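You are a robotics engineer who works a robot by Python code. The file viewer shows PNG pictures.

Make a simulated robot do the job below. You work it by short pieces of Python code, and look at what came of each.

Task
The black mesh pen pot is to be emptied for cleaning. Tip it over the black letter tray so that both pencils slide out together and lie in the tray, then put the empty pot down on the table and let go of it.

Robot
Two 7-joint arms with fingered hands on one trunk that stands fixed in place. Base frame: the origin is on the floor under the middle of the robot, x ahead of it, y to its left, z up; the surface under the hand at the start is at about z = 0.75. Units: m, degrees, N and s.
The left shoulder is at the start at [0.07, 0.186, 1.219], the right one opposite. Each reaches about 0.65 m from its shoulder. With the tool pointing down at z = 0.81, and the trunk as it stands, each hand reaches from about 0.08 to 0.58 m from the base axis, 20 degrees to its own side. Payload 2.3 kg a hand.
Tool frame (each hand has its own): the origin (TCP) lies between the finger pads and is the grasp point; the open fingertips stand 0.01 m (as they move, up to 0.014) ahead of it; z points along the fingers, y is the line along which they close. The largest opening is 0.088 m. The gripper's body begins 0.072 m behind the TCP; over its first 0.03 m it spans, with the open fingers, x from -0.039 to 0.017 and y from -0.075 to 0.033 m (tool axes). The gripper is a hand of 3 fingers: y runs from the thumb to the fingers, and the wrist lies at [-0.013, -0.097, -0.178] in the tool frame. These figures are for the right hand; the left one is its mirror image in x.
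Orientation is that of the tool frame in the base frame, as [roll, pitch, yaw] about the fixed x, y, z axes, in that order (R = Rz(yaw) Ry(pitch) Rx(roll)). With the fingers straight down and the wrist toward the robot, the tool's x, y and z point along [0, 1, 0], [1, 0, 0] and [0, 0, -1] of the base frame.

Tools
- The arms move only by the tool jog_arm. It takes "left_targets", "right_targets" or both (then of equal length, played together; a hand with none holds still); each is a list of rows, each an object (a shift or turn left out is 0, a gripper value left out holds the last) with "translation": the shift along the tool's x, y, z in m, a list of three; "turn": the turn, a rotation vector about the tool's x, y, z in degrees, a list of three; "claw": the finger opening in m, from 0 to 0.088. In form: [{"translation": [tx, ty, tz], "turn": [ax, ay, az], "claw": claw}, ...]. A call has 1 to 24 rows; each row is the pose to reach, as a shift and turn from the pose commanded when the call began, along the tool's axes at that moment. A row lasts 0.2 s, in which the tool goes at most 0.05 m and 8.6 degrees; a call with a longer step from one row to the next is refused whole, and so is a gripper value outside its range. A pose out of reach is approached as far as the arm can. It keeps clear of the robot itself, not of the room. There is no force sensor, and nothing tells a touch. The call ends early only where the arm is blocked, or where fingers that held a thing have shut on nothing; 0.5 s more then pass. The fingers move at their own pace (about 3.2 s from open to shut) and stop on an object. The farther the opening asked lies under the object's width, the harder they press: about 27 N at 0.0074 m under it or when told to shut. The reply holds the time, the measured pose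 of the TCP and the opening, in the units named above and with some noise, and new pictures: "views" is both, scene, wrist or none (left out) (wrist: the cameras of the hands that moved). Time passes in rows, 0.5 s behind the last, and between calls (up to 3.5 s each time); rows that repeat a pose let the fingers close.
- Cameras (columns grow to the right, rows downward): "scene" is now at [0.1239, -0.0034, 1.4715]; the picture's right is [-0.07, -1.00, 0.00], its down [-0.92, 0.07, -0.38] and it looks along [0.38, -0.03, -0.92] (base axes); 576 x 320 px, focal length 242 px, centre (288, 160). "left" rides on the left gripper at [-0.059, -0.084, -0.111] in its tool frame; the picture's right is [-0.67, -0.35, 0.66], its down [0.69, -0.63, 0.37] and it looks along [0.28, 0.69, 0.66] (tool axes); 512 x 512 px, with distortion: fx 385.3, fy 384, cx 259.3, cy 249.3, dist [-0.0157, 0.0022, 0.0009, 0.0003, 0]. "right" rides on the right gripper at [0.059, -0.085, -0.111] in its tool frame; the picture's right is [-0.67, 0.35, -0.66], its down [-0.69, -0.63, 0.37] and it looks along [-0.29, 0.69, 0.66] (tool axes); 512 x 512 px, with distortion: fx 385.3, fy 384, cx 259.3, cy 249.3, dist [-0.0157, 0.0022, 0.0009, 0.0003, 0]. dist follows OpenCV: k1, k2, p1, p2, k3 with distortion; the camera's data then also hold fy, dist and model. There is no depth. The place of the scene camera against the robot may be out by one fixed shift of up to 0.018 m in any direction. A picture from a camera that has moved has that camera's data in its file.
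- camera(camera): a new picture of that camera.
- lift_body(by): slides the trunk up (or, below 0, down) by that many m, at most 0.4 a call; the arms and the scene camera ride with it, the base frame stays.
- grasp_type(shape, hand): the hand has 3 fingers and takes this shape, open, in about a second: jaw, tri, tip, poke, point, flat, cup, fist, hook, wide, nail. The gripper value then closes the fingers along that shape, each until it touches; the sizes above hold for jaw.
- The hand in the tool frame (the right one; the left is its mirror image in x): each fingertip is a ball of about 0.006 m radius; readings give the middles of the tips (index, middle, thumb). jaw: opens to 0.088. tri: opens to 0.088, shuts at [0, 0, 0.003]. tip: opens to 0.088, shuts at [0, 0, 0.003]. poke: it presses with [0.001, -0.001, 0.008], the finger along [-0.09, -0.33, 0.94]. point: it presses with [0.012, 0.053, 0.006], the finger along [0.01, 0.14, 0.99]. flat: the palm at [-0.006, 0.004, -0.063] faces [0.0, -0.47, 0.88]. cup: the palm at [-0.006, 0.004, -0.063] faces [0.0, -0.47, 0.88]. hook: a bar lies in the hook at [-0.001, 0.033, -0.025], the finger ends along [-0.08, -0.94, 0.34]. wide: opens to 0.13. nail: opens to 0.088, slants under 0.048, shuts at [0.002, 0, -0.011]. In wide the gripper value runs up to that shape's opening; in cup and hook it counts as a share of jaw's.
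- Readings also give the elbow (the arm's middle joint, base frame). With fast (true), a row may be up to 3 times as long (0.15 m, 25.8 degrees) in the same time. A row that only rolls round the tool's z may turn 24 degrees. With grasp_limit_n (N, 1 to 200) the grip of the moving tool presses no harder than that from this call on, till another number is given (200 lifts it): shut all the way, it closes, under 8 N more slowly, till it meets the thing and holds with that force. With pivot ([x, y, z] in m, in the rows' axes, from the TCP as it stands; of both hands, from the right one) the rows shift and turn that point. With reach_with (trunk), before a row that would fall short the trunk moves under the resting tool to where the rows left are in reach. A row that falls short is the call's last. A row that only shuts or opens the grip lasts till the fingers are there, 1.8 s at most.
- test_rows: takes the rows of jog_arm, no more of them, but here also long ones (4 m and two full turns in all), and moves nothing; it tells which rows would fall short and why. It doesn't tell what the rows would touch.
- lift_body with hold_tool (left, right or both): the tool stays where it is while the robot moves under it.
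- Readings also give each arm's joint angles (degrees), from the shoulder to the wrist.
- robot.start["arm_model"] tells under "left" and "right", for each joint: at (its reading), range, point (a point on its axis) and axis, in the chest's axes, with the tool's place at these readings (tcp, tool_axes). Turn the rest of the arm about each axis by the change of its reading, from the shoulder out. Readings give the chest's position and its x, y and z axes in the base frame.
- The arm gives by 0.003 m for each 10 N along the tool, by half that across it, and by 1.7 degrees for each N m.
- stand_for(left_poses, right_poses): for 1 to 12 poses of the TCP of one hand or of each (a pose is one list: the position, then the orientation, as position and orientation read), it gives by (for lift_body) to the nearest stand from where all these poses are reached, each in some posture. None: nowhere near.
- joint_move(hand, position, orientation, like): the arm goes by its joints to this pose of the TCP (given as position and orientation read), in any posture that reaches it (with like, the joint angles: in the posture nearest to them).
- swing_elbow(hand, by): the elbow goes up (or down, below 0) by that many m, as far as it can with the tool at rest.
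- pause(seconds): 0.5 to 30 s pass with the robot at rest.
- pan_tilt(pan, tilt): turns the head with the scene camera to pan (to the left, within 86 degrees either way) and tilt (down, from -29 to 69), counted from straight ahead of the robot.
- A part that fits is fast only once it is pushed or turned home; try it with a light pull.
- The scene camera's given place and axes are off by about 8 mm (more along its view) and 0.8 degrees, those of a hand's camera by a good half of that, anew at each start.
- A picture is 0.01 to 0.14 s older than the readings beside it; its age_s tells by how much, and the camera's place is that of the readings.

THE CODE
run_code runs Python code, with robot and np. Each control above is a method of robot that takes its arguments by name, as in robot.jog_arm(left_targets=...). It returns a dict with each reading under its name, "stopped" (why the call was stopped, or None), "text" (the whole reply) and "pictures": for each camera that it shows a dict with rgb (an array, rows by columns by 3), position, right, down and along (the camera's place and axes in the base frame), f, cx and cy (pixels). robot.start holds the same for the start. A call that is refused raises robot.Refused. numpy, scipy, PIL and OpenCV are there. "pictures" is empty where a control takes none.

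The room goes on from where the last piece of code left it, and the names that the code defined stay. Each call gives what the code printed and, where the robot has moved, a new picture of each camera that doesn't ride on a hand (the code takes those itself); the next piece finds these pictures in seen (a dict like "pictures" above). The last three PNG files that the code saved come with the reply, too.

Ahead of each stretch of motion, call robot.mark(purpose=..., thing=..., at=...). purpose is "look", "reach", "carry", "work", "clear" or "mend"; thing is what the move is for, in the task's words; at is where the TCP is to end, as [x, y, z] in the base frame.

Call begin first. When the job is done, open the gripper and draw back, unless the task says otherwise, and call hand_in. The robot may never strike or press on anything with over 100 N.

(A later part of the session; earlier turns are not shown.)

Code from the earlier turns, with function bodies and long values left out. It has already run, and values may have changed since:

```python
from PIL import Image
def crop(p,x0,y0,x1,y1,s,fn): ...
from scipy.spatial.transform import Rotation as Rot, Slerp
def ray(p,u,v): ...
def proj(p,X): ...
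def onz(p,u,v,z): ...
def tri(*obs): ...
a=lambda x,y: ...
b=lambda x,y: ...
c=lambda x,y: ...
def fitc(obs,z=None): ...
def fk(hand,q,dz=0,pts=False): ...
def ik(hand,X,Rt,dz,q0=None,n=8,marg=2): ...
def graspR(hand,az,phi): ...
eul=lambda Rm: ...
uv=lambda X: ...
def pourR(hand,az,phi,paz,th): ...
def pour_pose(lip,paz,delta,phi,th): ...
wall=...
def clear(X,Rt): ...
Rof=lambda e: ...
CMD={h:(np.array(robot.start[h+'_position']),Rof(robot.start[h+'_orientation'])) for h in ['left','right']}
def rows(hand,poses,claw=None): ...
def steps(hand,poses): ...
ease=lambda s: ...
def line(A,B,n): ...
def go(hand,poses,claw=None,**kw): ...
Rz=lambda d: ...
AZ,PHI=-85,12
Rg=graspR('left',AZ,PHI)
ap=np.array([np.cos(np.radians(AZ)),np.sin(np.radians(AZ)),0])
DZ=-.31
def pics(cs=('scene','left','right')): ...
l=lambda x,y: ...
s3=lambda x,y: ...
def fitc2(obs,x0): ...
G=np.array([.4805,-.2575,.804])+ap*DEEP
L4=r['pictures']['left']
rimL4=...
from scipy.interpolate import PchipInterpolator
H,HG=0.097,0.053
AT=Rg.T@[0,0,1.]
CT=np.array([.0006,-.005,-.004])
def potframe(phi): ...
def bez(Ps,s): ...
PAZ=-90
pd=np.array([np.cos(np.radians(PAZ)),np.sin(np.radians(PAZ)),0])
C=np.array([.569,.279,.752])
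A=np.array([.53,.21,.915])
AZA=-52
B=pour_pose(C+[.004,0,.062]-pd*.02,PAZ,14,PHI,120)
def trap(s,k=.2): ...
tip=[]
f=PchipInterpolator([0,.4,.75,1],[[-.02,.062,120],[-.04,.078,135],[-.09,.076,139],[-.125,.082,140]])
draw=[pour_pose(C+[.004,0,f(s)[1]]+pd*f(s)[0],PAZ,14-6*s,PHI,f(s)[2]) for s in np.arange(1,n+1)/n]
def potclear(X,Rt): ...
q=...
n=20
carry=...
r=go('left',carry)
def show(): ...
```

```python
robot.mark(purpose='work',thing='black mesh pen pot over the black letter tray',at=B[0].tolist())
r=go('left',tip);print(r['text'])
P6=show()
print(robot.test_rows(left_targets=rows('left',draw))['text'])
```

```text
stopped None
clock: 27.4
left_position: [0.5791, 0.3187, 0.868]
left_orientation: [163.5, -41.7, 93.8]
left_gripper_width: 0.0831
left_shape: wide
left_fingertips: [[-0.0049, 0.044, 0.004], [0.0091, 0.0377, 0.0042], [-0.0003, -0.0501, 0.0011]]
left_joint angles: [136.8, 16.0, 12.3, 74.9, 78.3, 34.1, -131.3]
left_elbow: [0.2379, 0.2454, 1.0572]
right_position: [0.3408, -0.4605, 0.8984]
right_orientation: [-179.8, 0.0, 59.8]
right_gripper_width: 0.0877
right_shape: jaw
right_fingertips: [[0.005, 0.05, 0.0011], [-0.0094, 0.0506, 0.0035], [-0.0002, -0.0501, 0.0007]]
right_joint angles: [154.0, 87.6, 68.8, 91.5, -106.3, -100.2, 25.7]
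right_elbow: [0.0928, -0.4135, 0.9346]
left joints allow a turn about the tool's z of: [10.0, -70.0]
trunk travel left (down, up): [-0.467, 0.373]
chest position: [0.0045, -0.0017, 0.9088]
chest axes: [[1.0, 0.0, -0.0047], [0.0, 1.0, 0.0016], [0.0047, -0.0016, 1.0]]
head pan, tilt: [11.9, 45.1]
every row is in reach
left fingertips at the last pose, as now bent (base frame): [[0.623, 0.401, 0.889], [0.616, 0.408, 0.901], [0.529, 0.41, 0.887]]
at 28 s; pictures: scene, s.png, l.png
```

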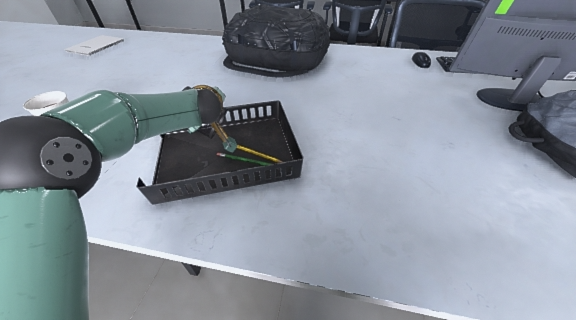

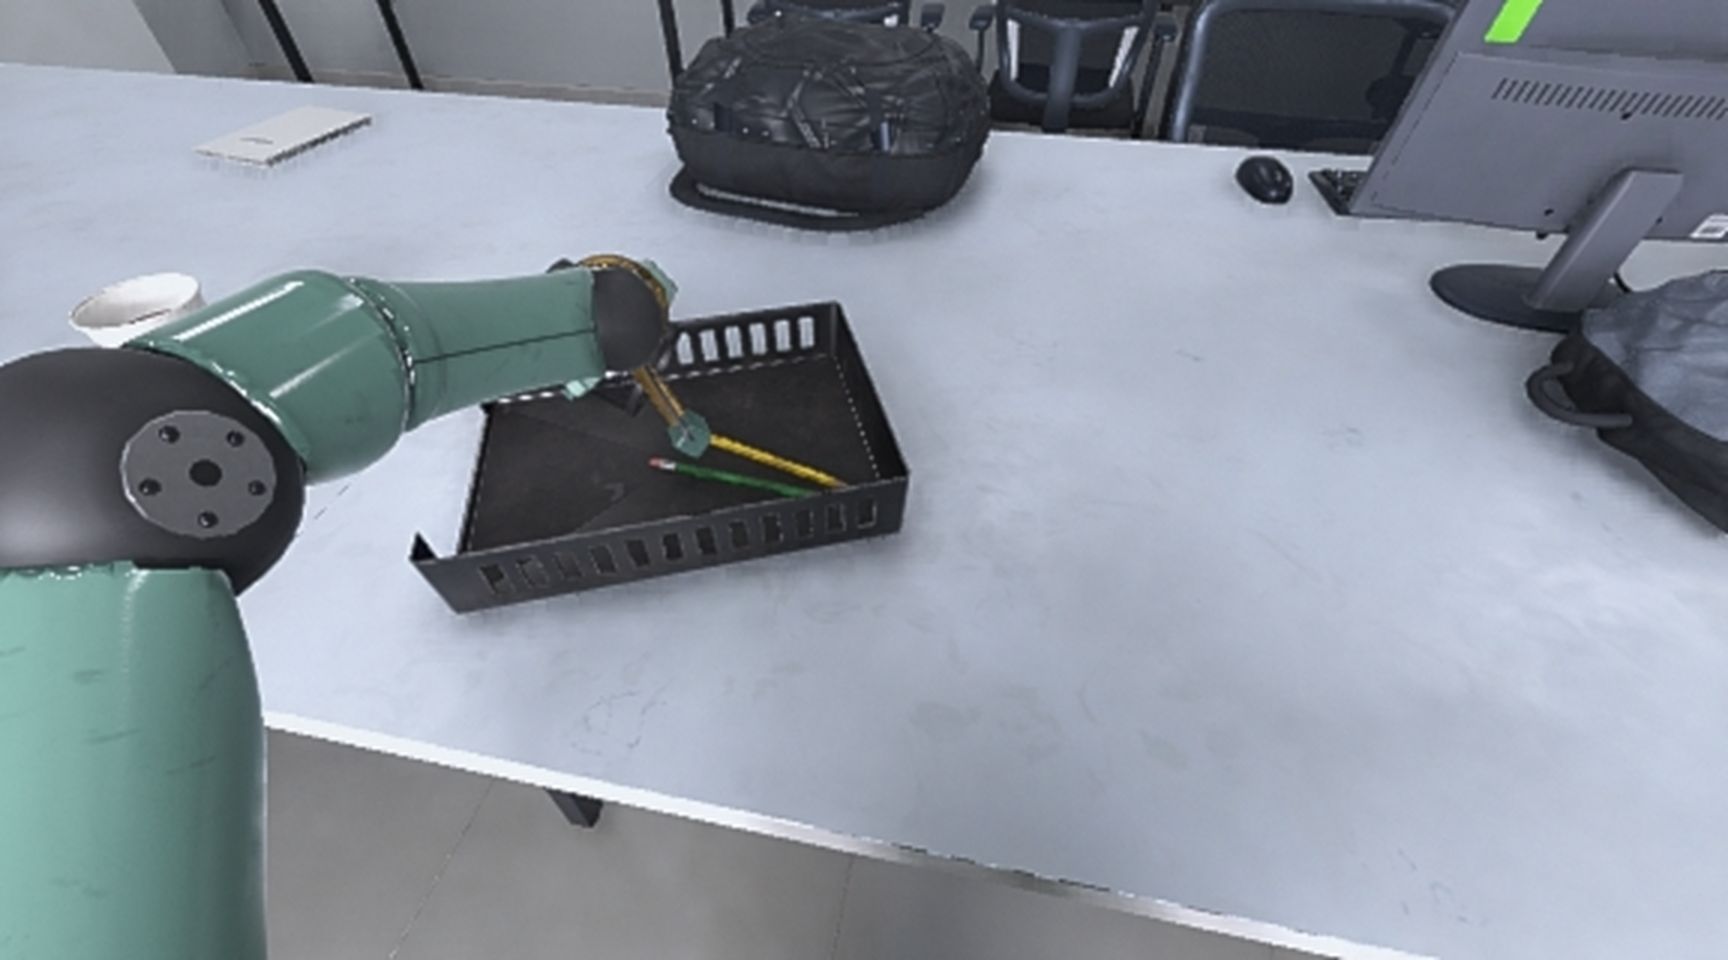

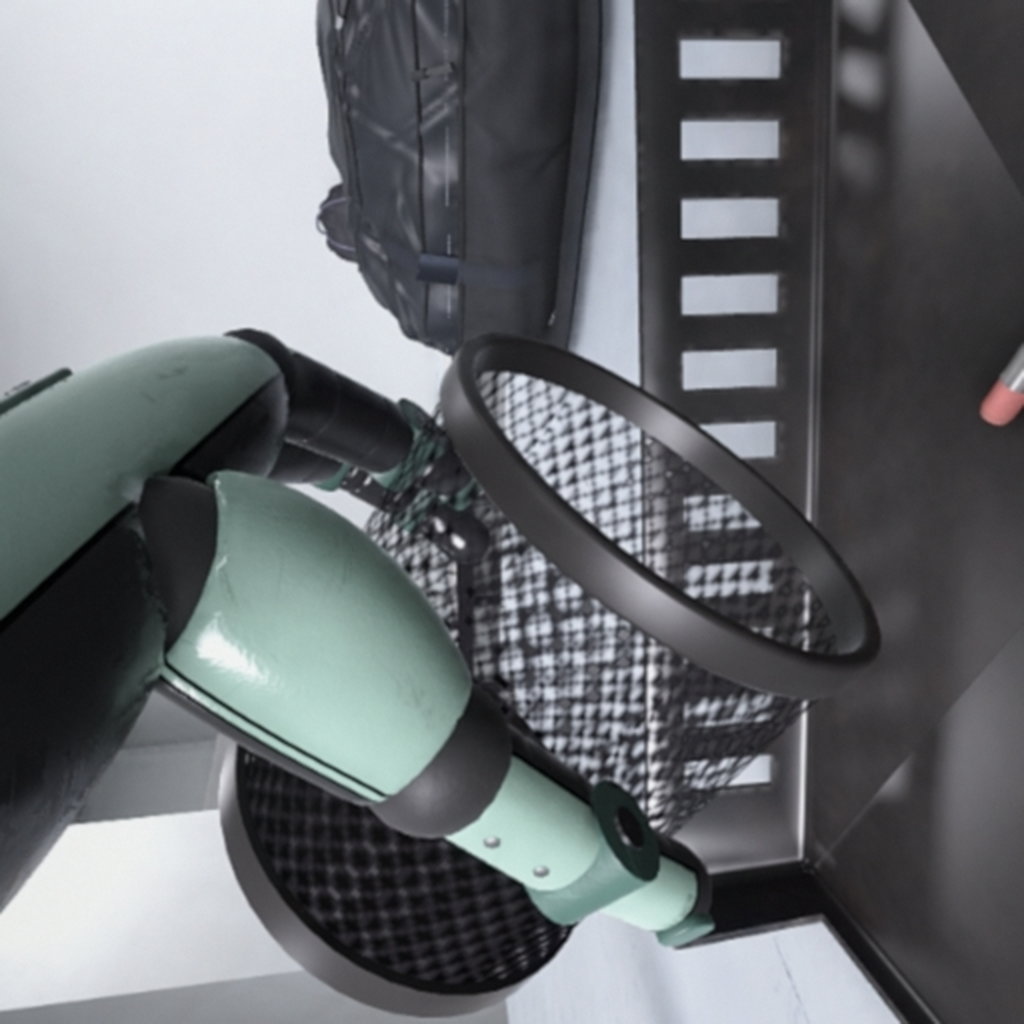

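```python
PL=np.array([.475,-.245,.804])
n=24;back=[]
rv=Rot.from_matrix(Rg@B[1].T).as_rotvec()
for s in np.arange(1,n+1)/n:
    X=bez([B[0],B[0]+[-.04,-.03,.09],[.50,.10,.95],[.475,-.25,.95],PL+[0,0,.02]],trap(s))
    back.append((X,Rot.from_rotvec(rv*trap(min(1,s/.8))).as_matrix()@B[1]))
st=steps('left',back).max(0);print(st)
cl=[(clear(*p)[1],potclear(*p)[0]) for p in back];print(np.array(cl).T)
t=robot.test_rows(left_targets=rows('left',back));print(t['text'])
if 'every row is in reach' in t['text'] and np.min(cl)>.03 and st[0]<.05 and st[1]<8.6:
    robot.mark(purpose='carry',thing='empty black mesh pen pot',at=PL.tolist())
    r=go('left',back);print(r['text'])
    P7=show()
```

```text
[0.0437 7.8258]
[[0.05  0.063 0.082 0.097 0.094 0.093 0.092 0.094 0.098 0.106 0.115 0.127
  0.145 0.142 0.14  0.146 0.129 0.11  0.092 0.075 0.059 0.047 0.039 0.036]
 [0.078 0.082 0.086 0.084 0.083 0.083 0.085 0.082 0.069 0.06  0.056 0.061
  0.085 0.101 0.125 0.158 0.193 0.226 0.253 0.272 0.28  0.284 0.284 0.284]]
every row is in reach
left fingertips at the last pose, as now bent (base frame): [[0.519, -0.246, 0.828], [0.513, -0.244, 0.814], [0.425, -0.25, 0.824]]
stopped None
clock: 34.1
left_position: [0.4738, -0.2435, 0.8234]
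left_orientation: [-179.4, 77.8, 95.7]
left_gripper_width: 0.0832
left_shape: wide
left_fingertips: [[-0.0049, 0.044, 0.004], [0.0097, 0.0379, 0.0031], [0.0008, -0.0498, 0.0006]]
left_joint angles: [81.8, -9.4, 85.6, 67.1, 2.4, 29.7, -12.0]
left_elbow: [0.2892, 0.1239, 0.8771]
right_position: [0.3408, -0.4607, 0.8984]
right_orientation: [-179.8, 0.0, 59.8]
right_gripper_width: 0.0877
right_shape: jaw
right_fingertips: [[0.005, 0.05, 0.0011], [-0.0094, 0.0506, 0.0035], [-0.0002, -0.0501, 0.0007]]
right_joint angles: [154.1, 87.2, 68.9, 91.8, -106.1, -100.5, 26.2]
right_elbow: [0.0924, -0.4129, 0.9348]
left joints allow a turn about the tool's z of: [20.0, -60.0]
trunk travel left (down, up): [-0.467, 0.373]
chest position: [0.0045, -0.0036, 0.9095]
chest axes: [[1.0, 0.0, -0.0045], [0.0, 1.0, 0.004], [0.0045, -0.004, 1.0]]
head pan, tilt: [11.9, 45.1]
at 34 s; pictures: scene, s.png, l.png
```

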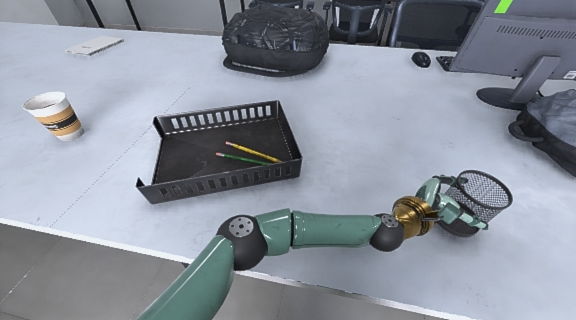

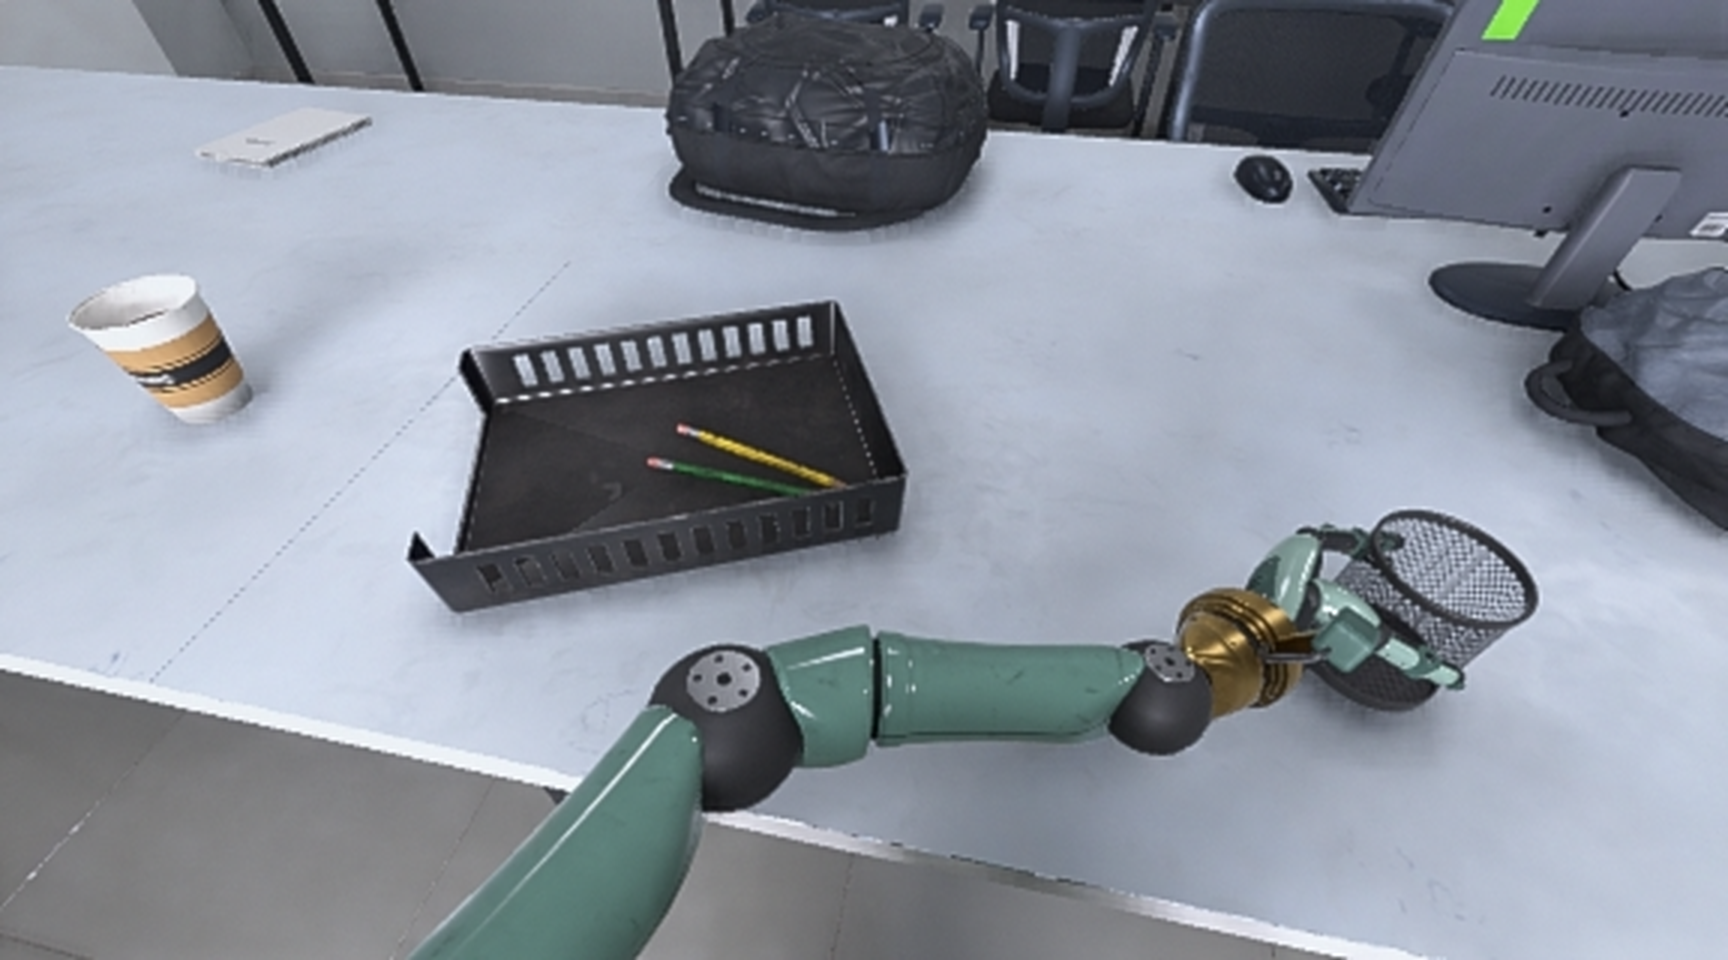

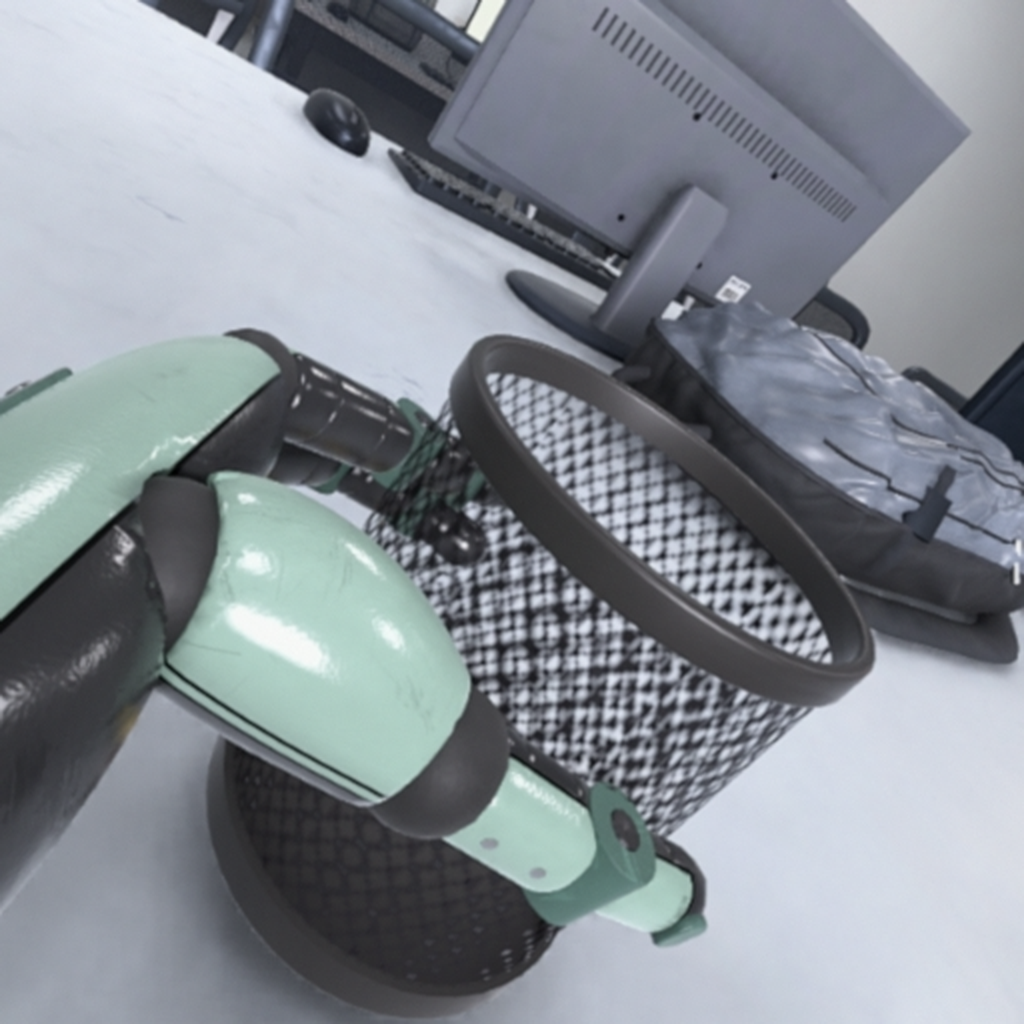

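```python
robot.mark(purpose='carry',thing='empty black mesh pen pot',at=PL.tolist())
r=go('left',line(CMD['left'],(PL,Rg),5));print(r['left_position'],r['left_orientation'])
robot.mark(purpose='clear',thing='empty black mesh pen pot',at=PL.tolist())
r=go('left',[CMD['left']],claw=.125);print(r['left_position'],r['left_gripper_width'],r['left_fingertips'])
P8=show()
```

```text
stopped None
[0.4741, -0.2436, 0.8055] [179.9, 77.9, 95.0]
stopped None
[0.4757, -0.2443, 0.8043] 0.1245 [[-0.0047, 0.0686, -0.0103], [0.0103, 0.0683, -0.0084], [-0.0005, -0.0693, -0.011]]
at 37 s; pictures: scene, s.png, l.png
```

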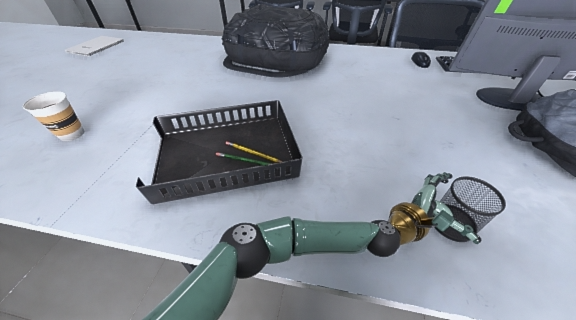

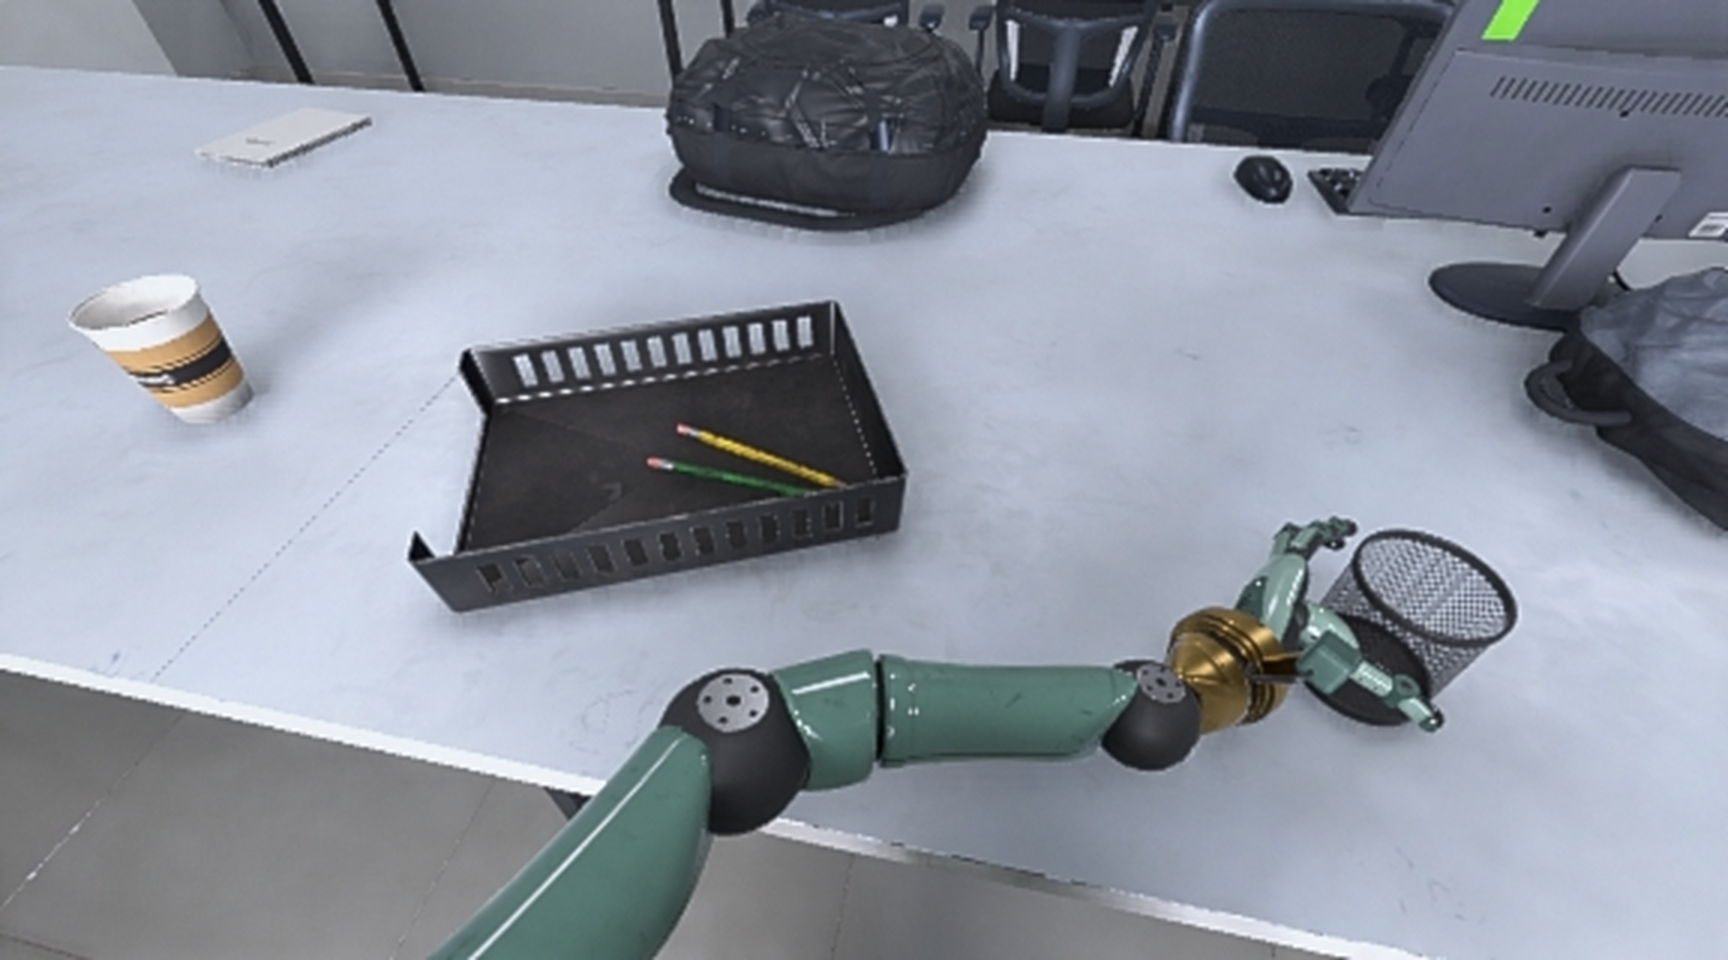

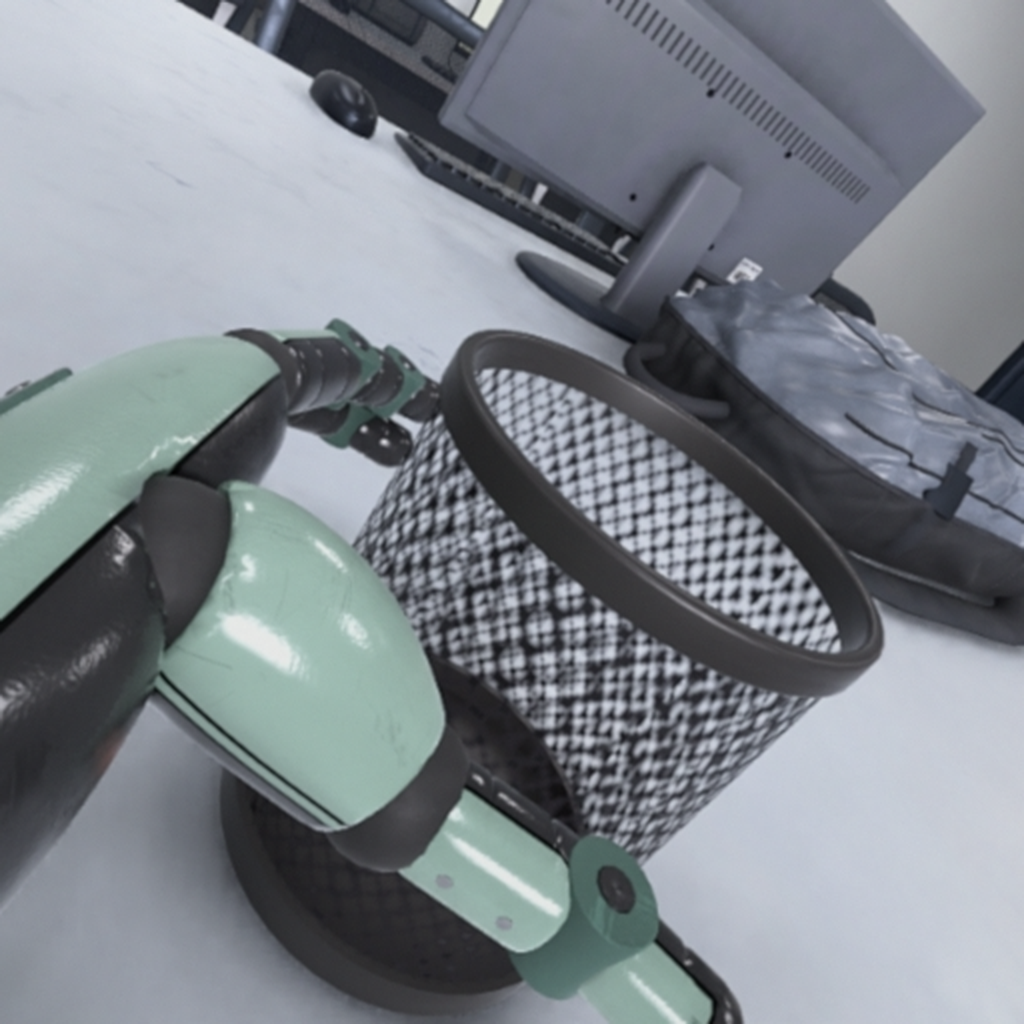

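```python
END=np.array([.44,-.09,.95])
n=10
out=[(bez([PL,PL-ap*.11+[0,0,.03],END],ease(s)),Rg) for s in np.arange(1,n+1)/n]
print(steps('left',out).max(0),min(clear(*p)[1] for p in out))
t=robot.test_rows(left_targets=rows('left',out));print(t['text'])
if 'every row is in reach' in t['text']:
    robot.mark(purpose='clear',thing='empty black mesh pen pot',at=END.tolist())
    r=go('left',out);print(r['left_position'])
    P9=show()
    for nme,e,t_ in [('yellow',(678,427),(847,486)),('green',(648,461),(805,494))]:
        E,T=onz(P9['scene'],*s3(*e),.765),onz(P9['scene'],*s3(*t_),.765);d=(T-E)/np.linalg.norm(T-E)
        print(nme,uv(E),uv(E+d*.173),np.linalg.norm(T-E))
```

```text
[0.0323 0.    ] 0.018
every row is in reach
left fingertips at the last pose, as now bent (base frame): [[0.507, -0.075, 0.957], [0.507, -0.073, 0.942], [0.37, -0.085, 0.952]]
stopped None
[0.4398, -0.0904, 0.9504]
yellow [0.1584 0.1539 0.015 ] [0.0238 0.0453 0.015 ] 0.17115757720560595
green [0.1856 0.1146 0.015 ] [0.0344 0.0307 0.015 ] 0.14291714203600345
at 39 s; pictures: scene, s.png, l.png
```

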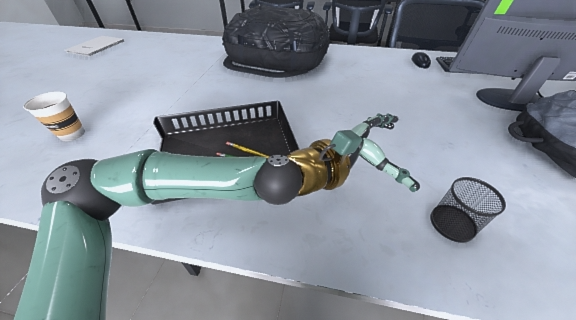

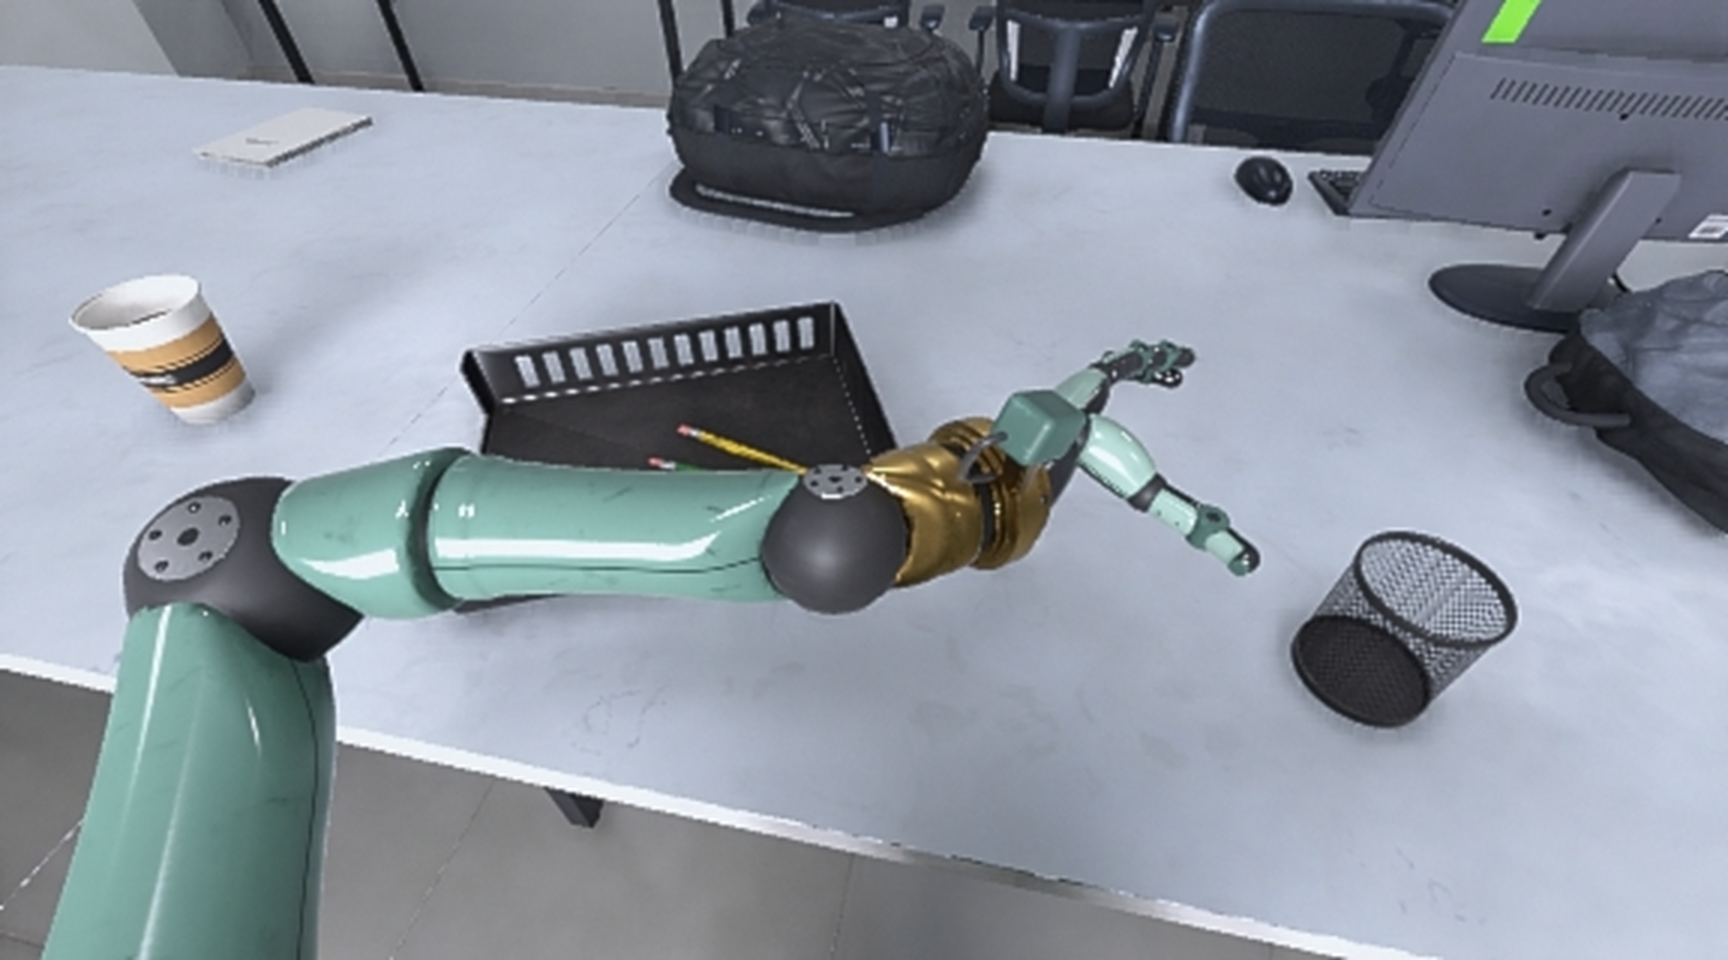

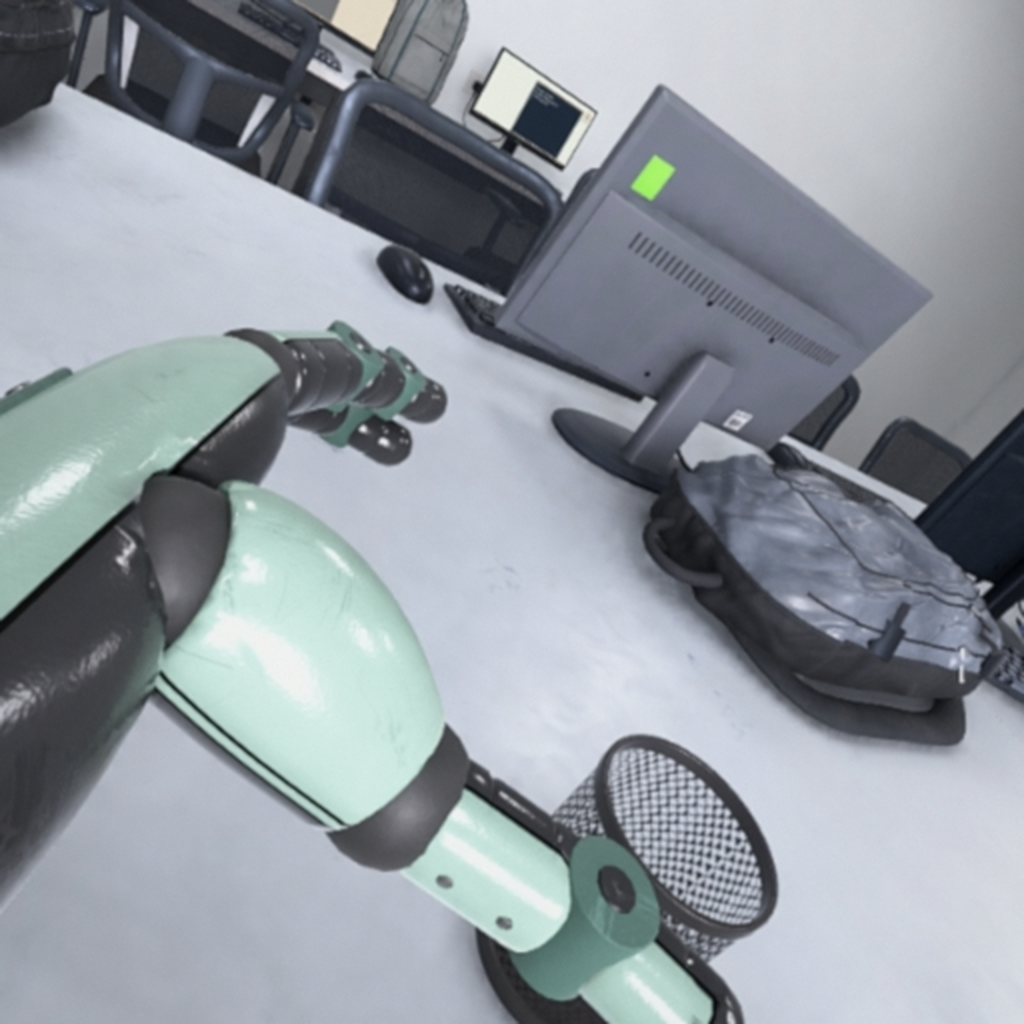

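Request:
hand_in()

```text
Handed in.
```

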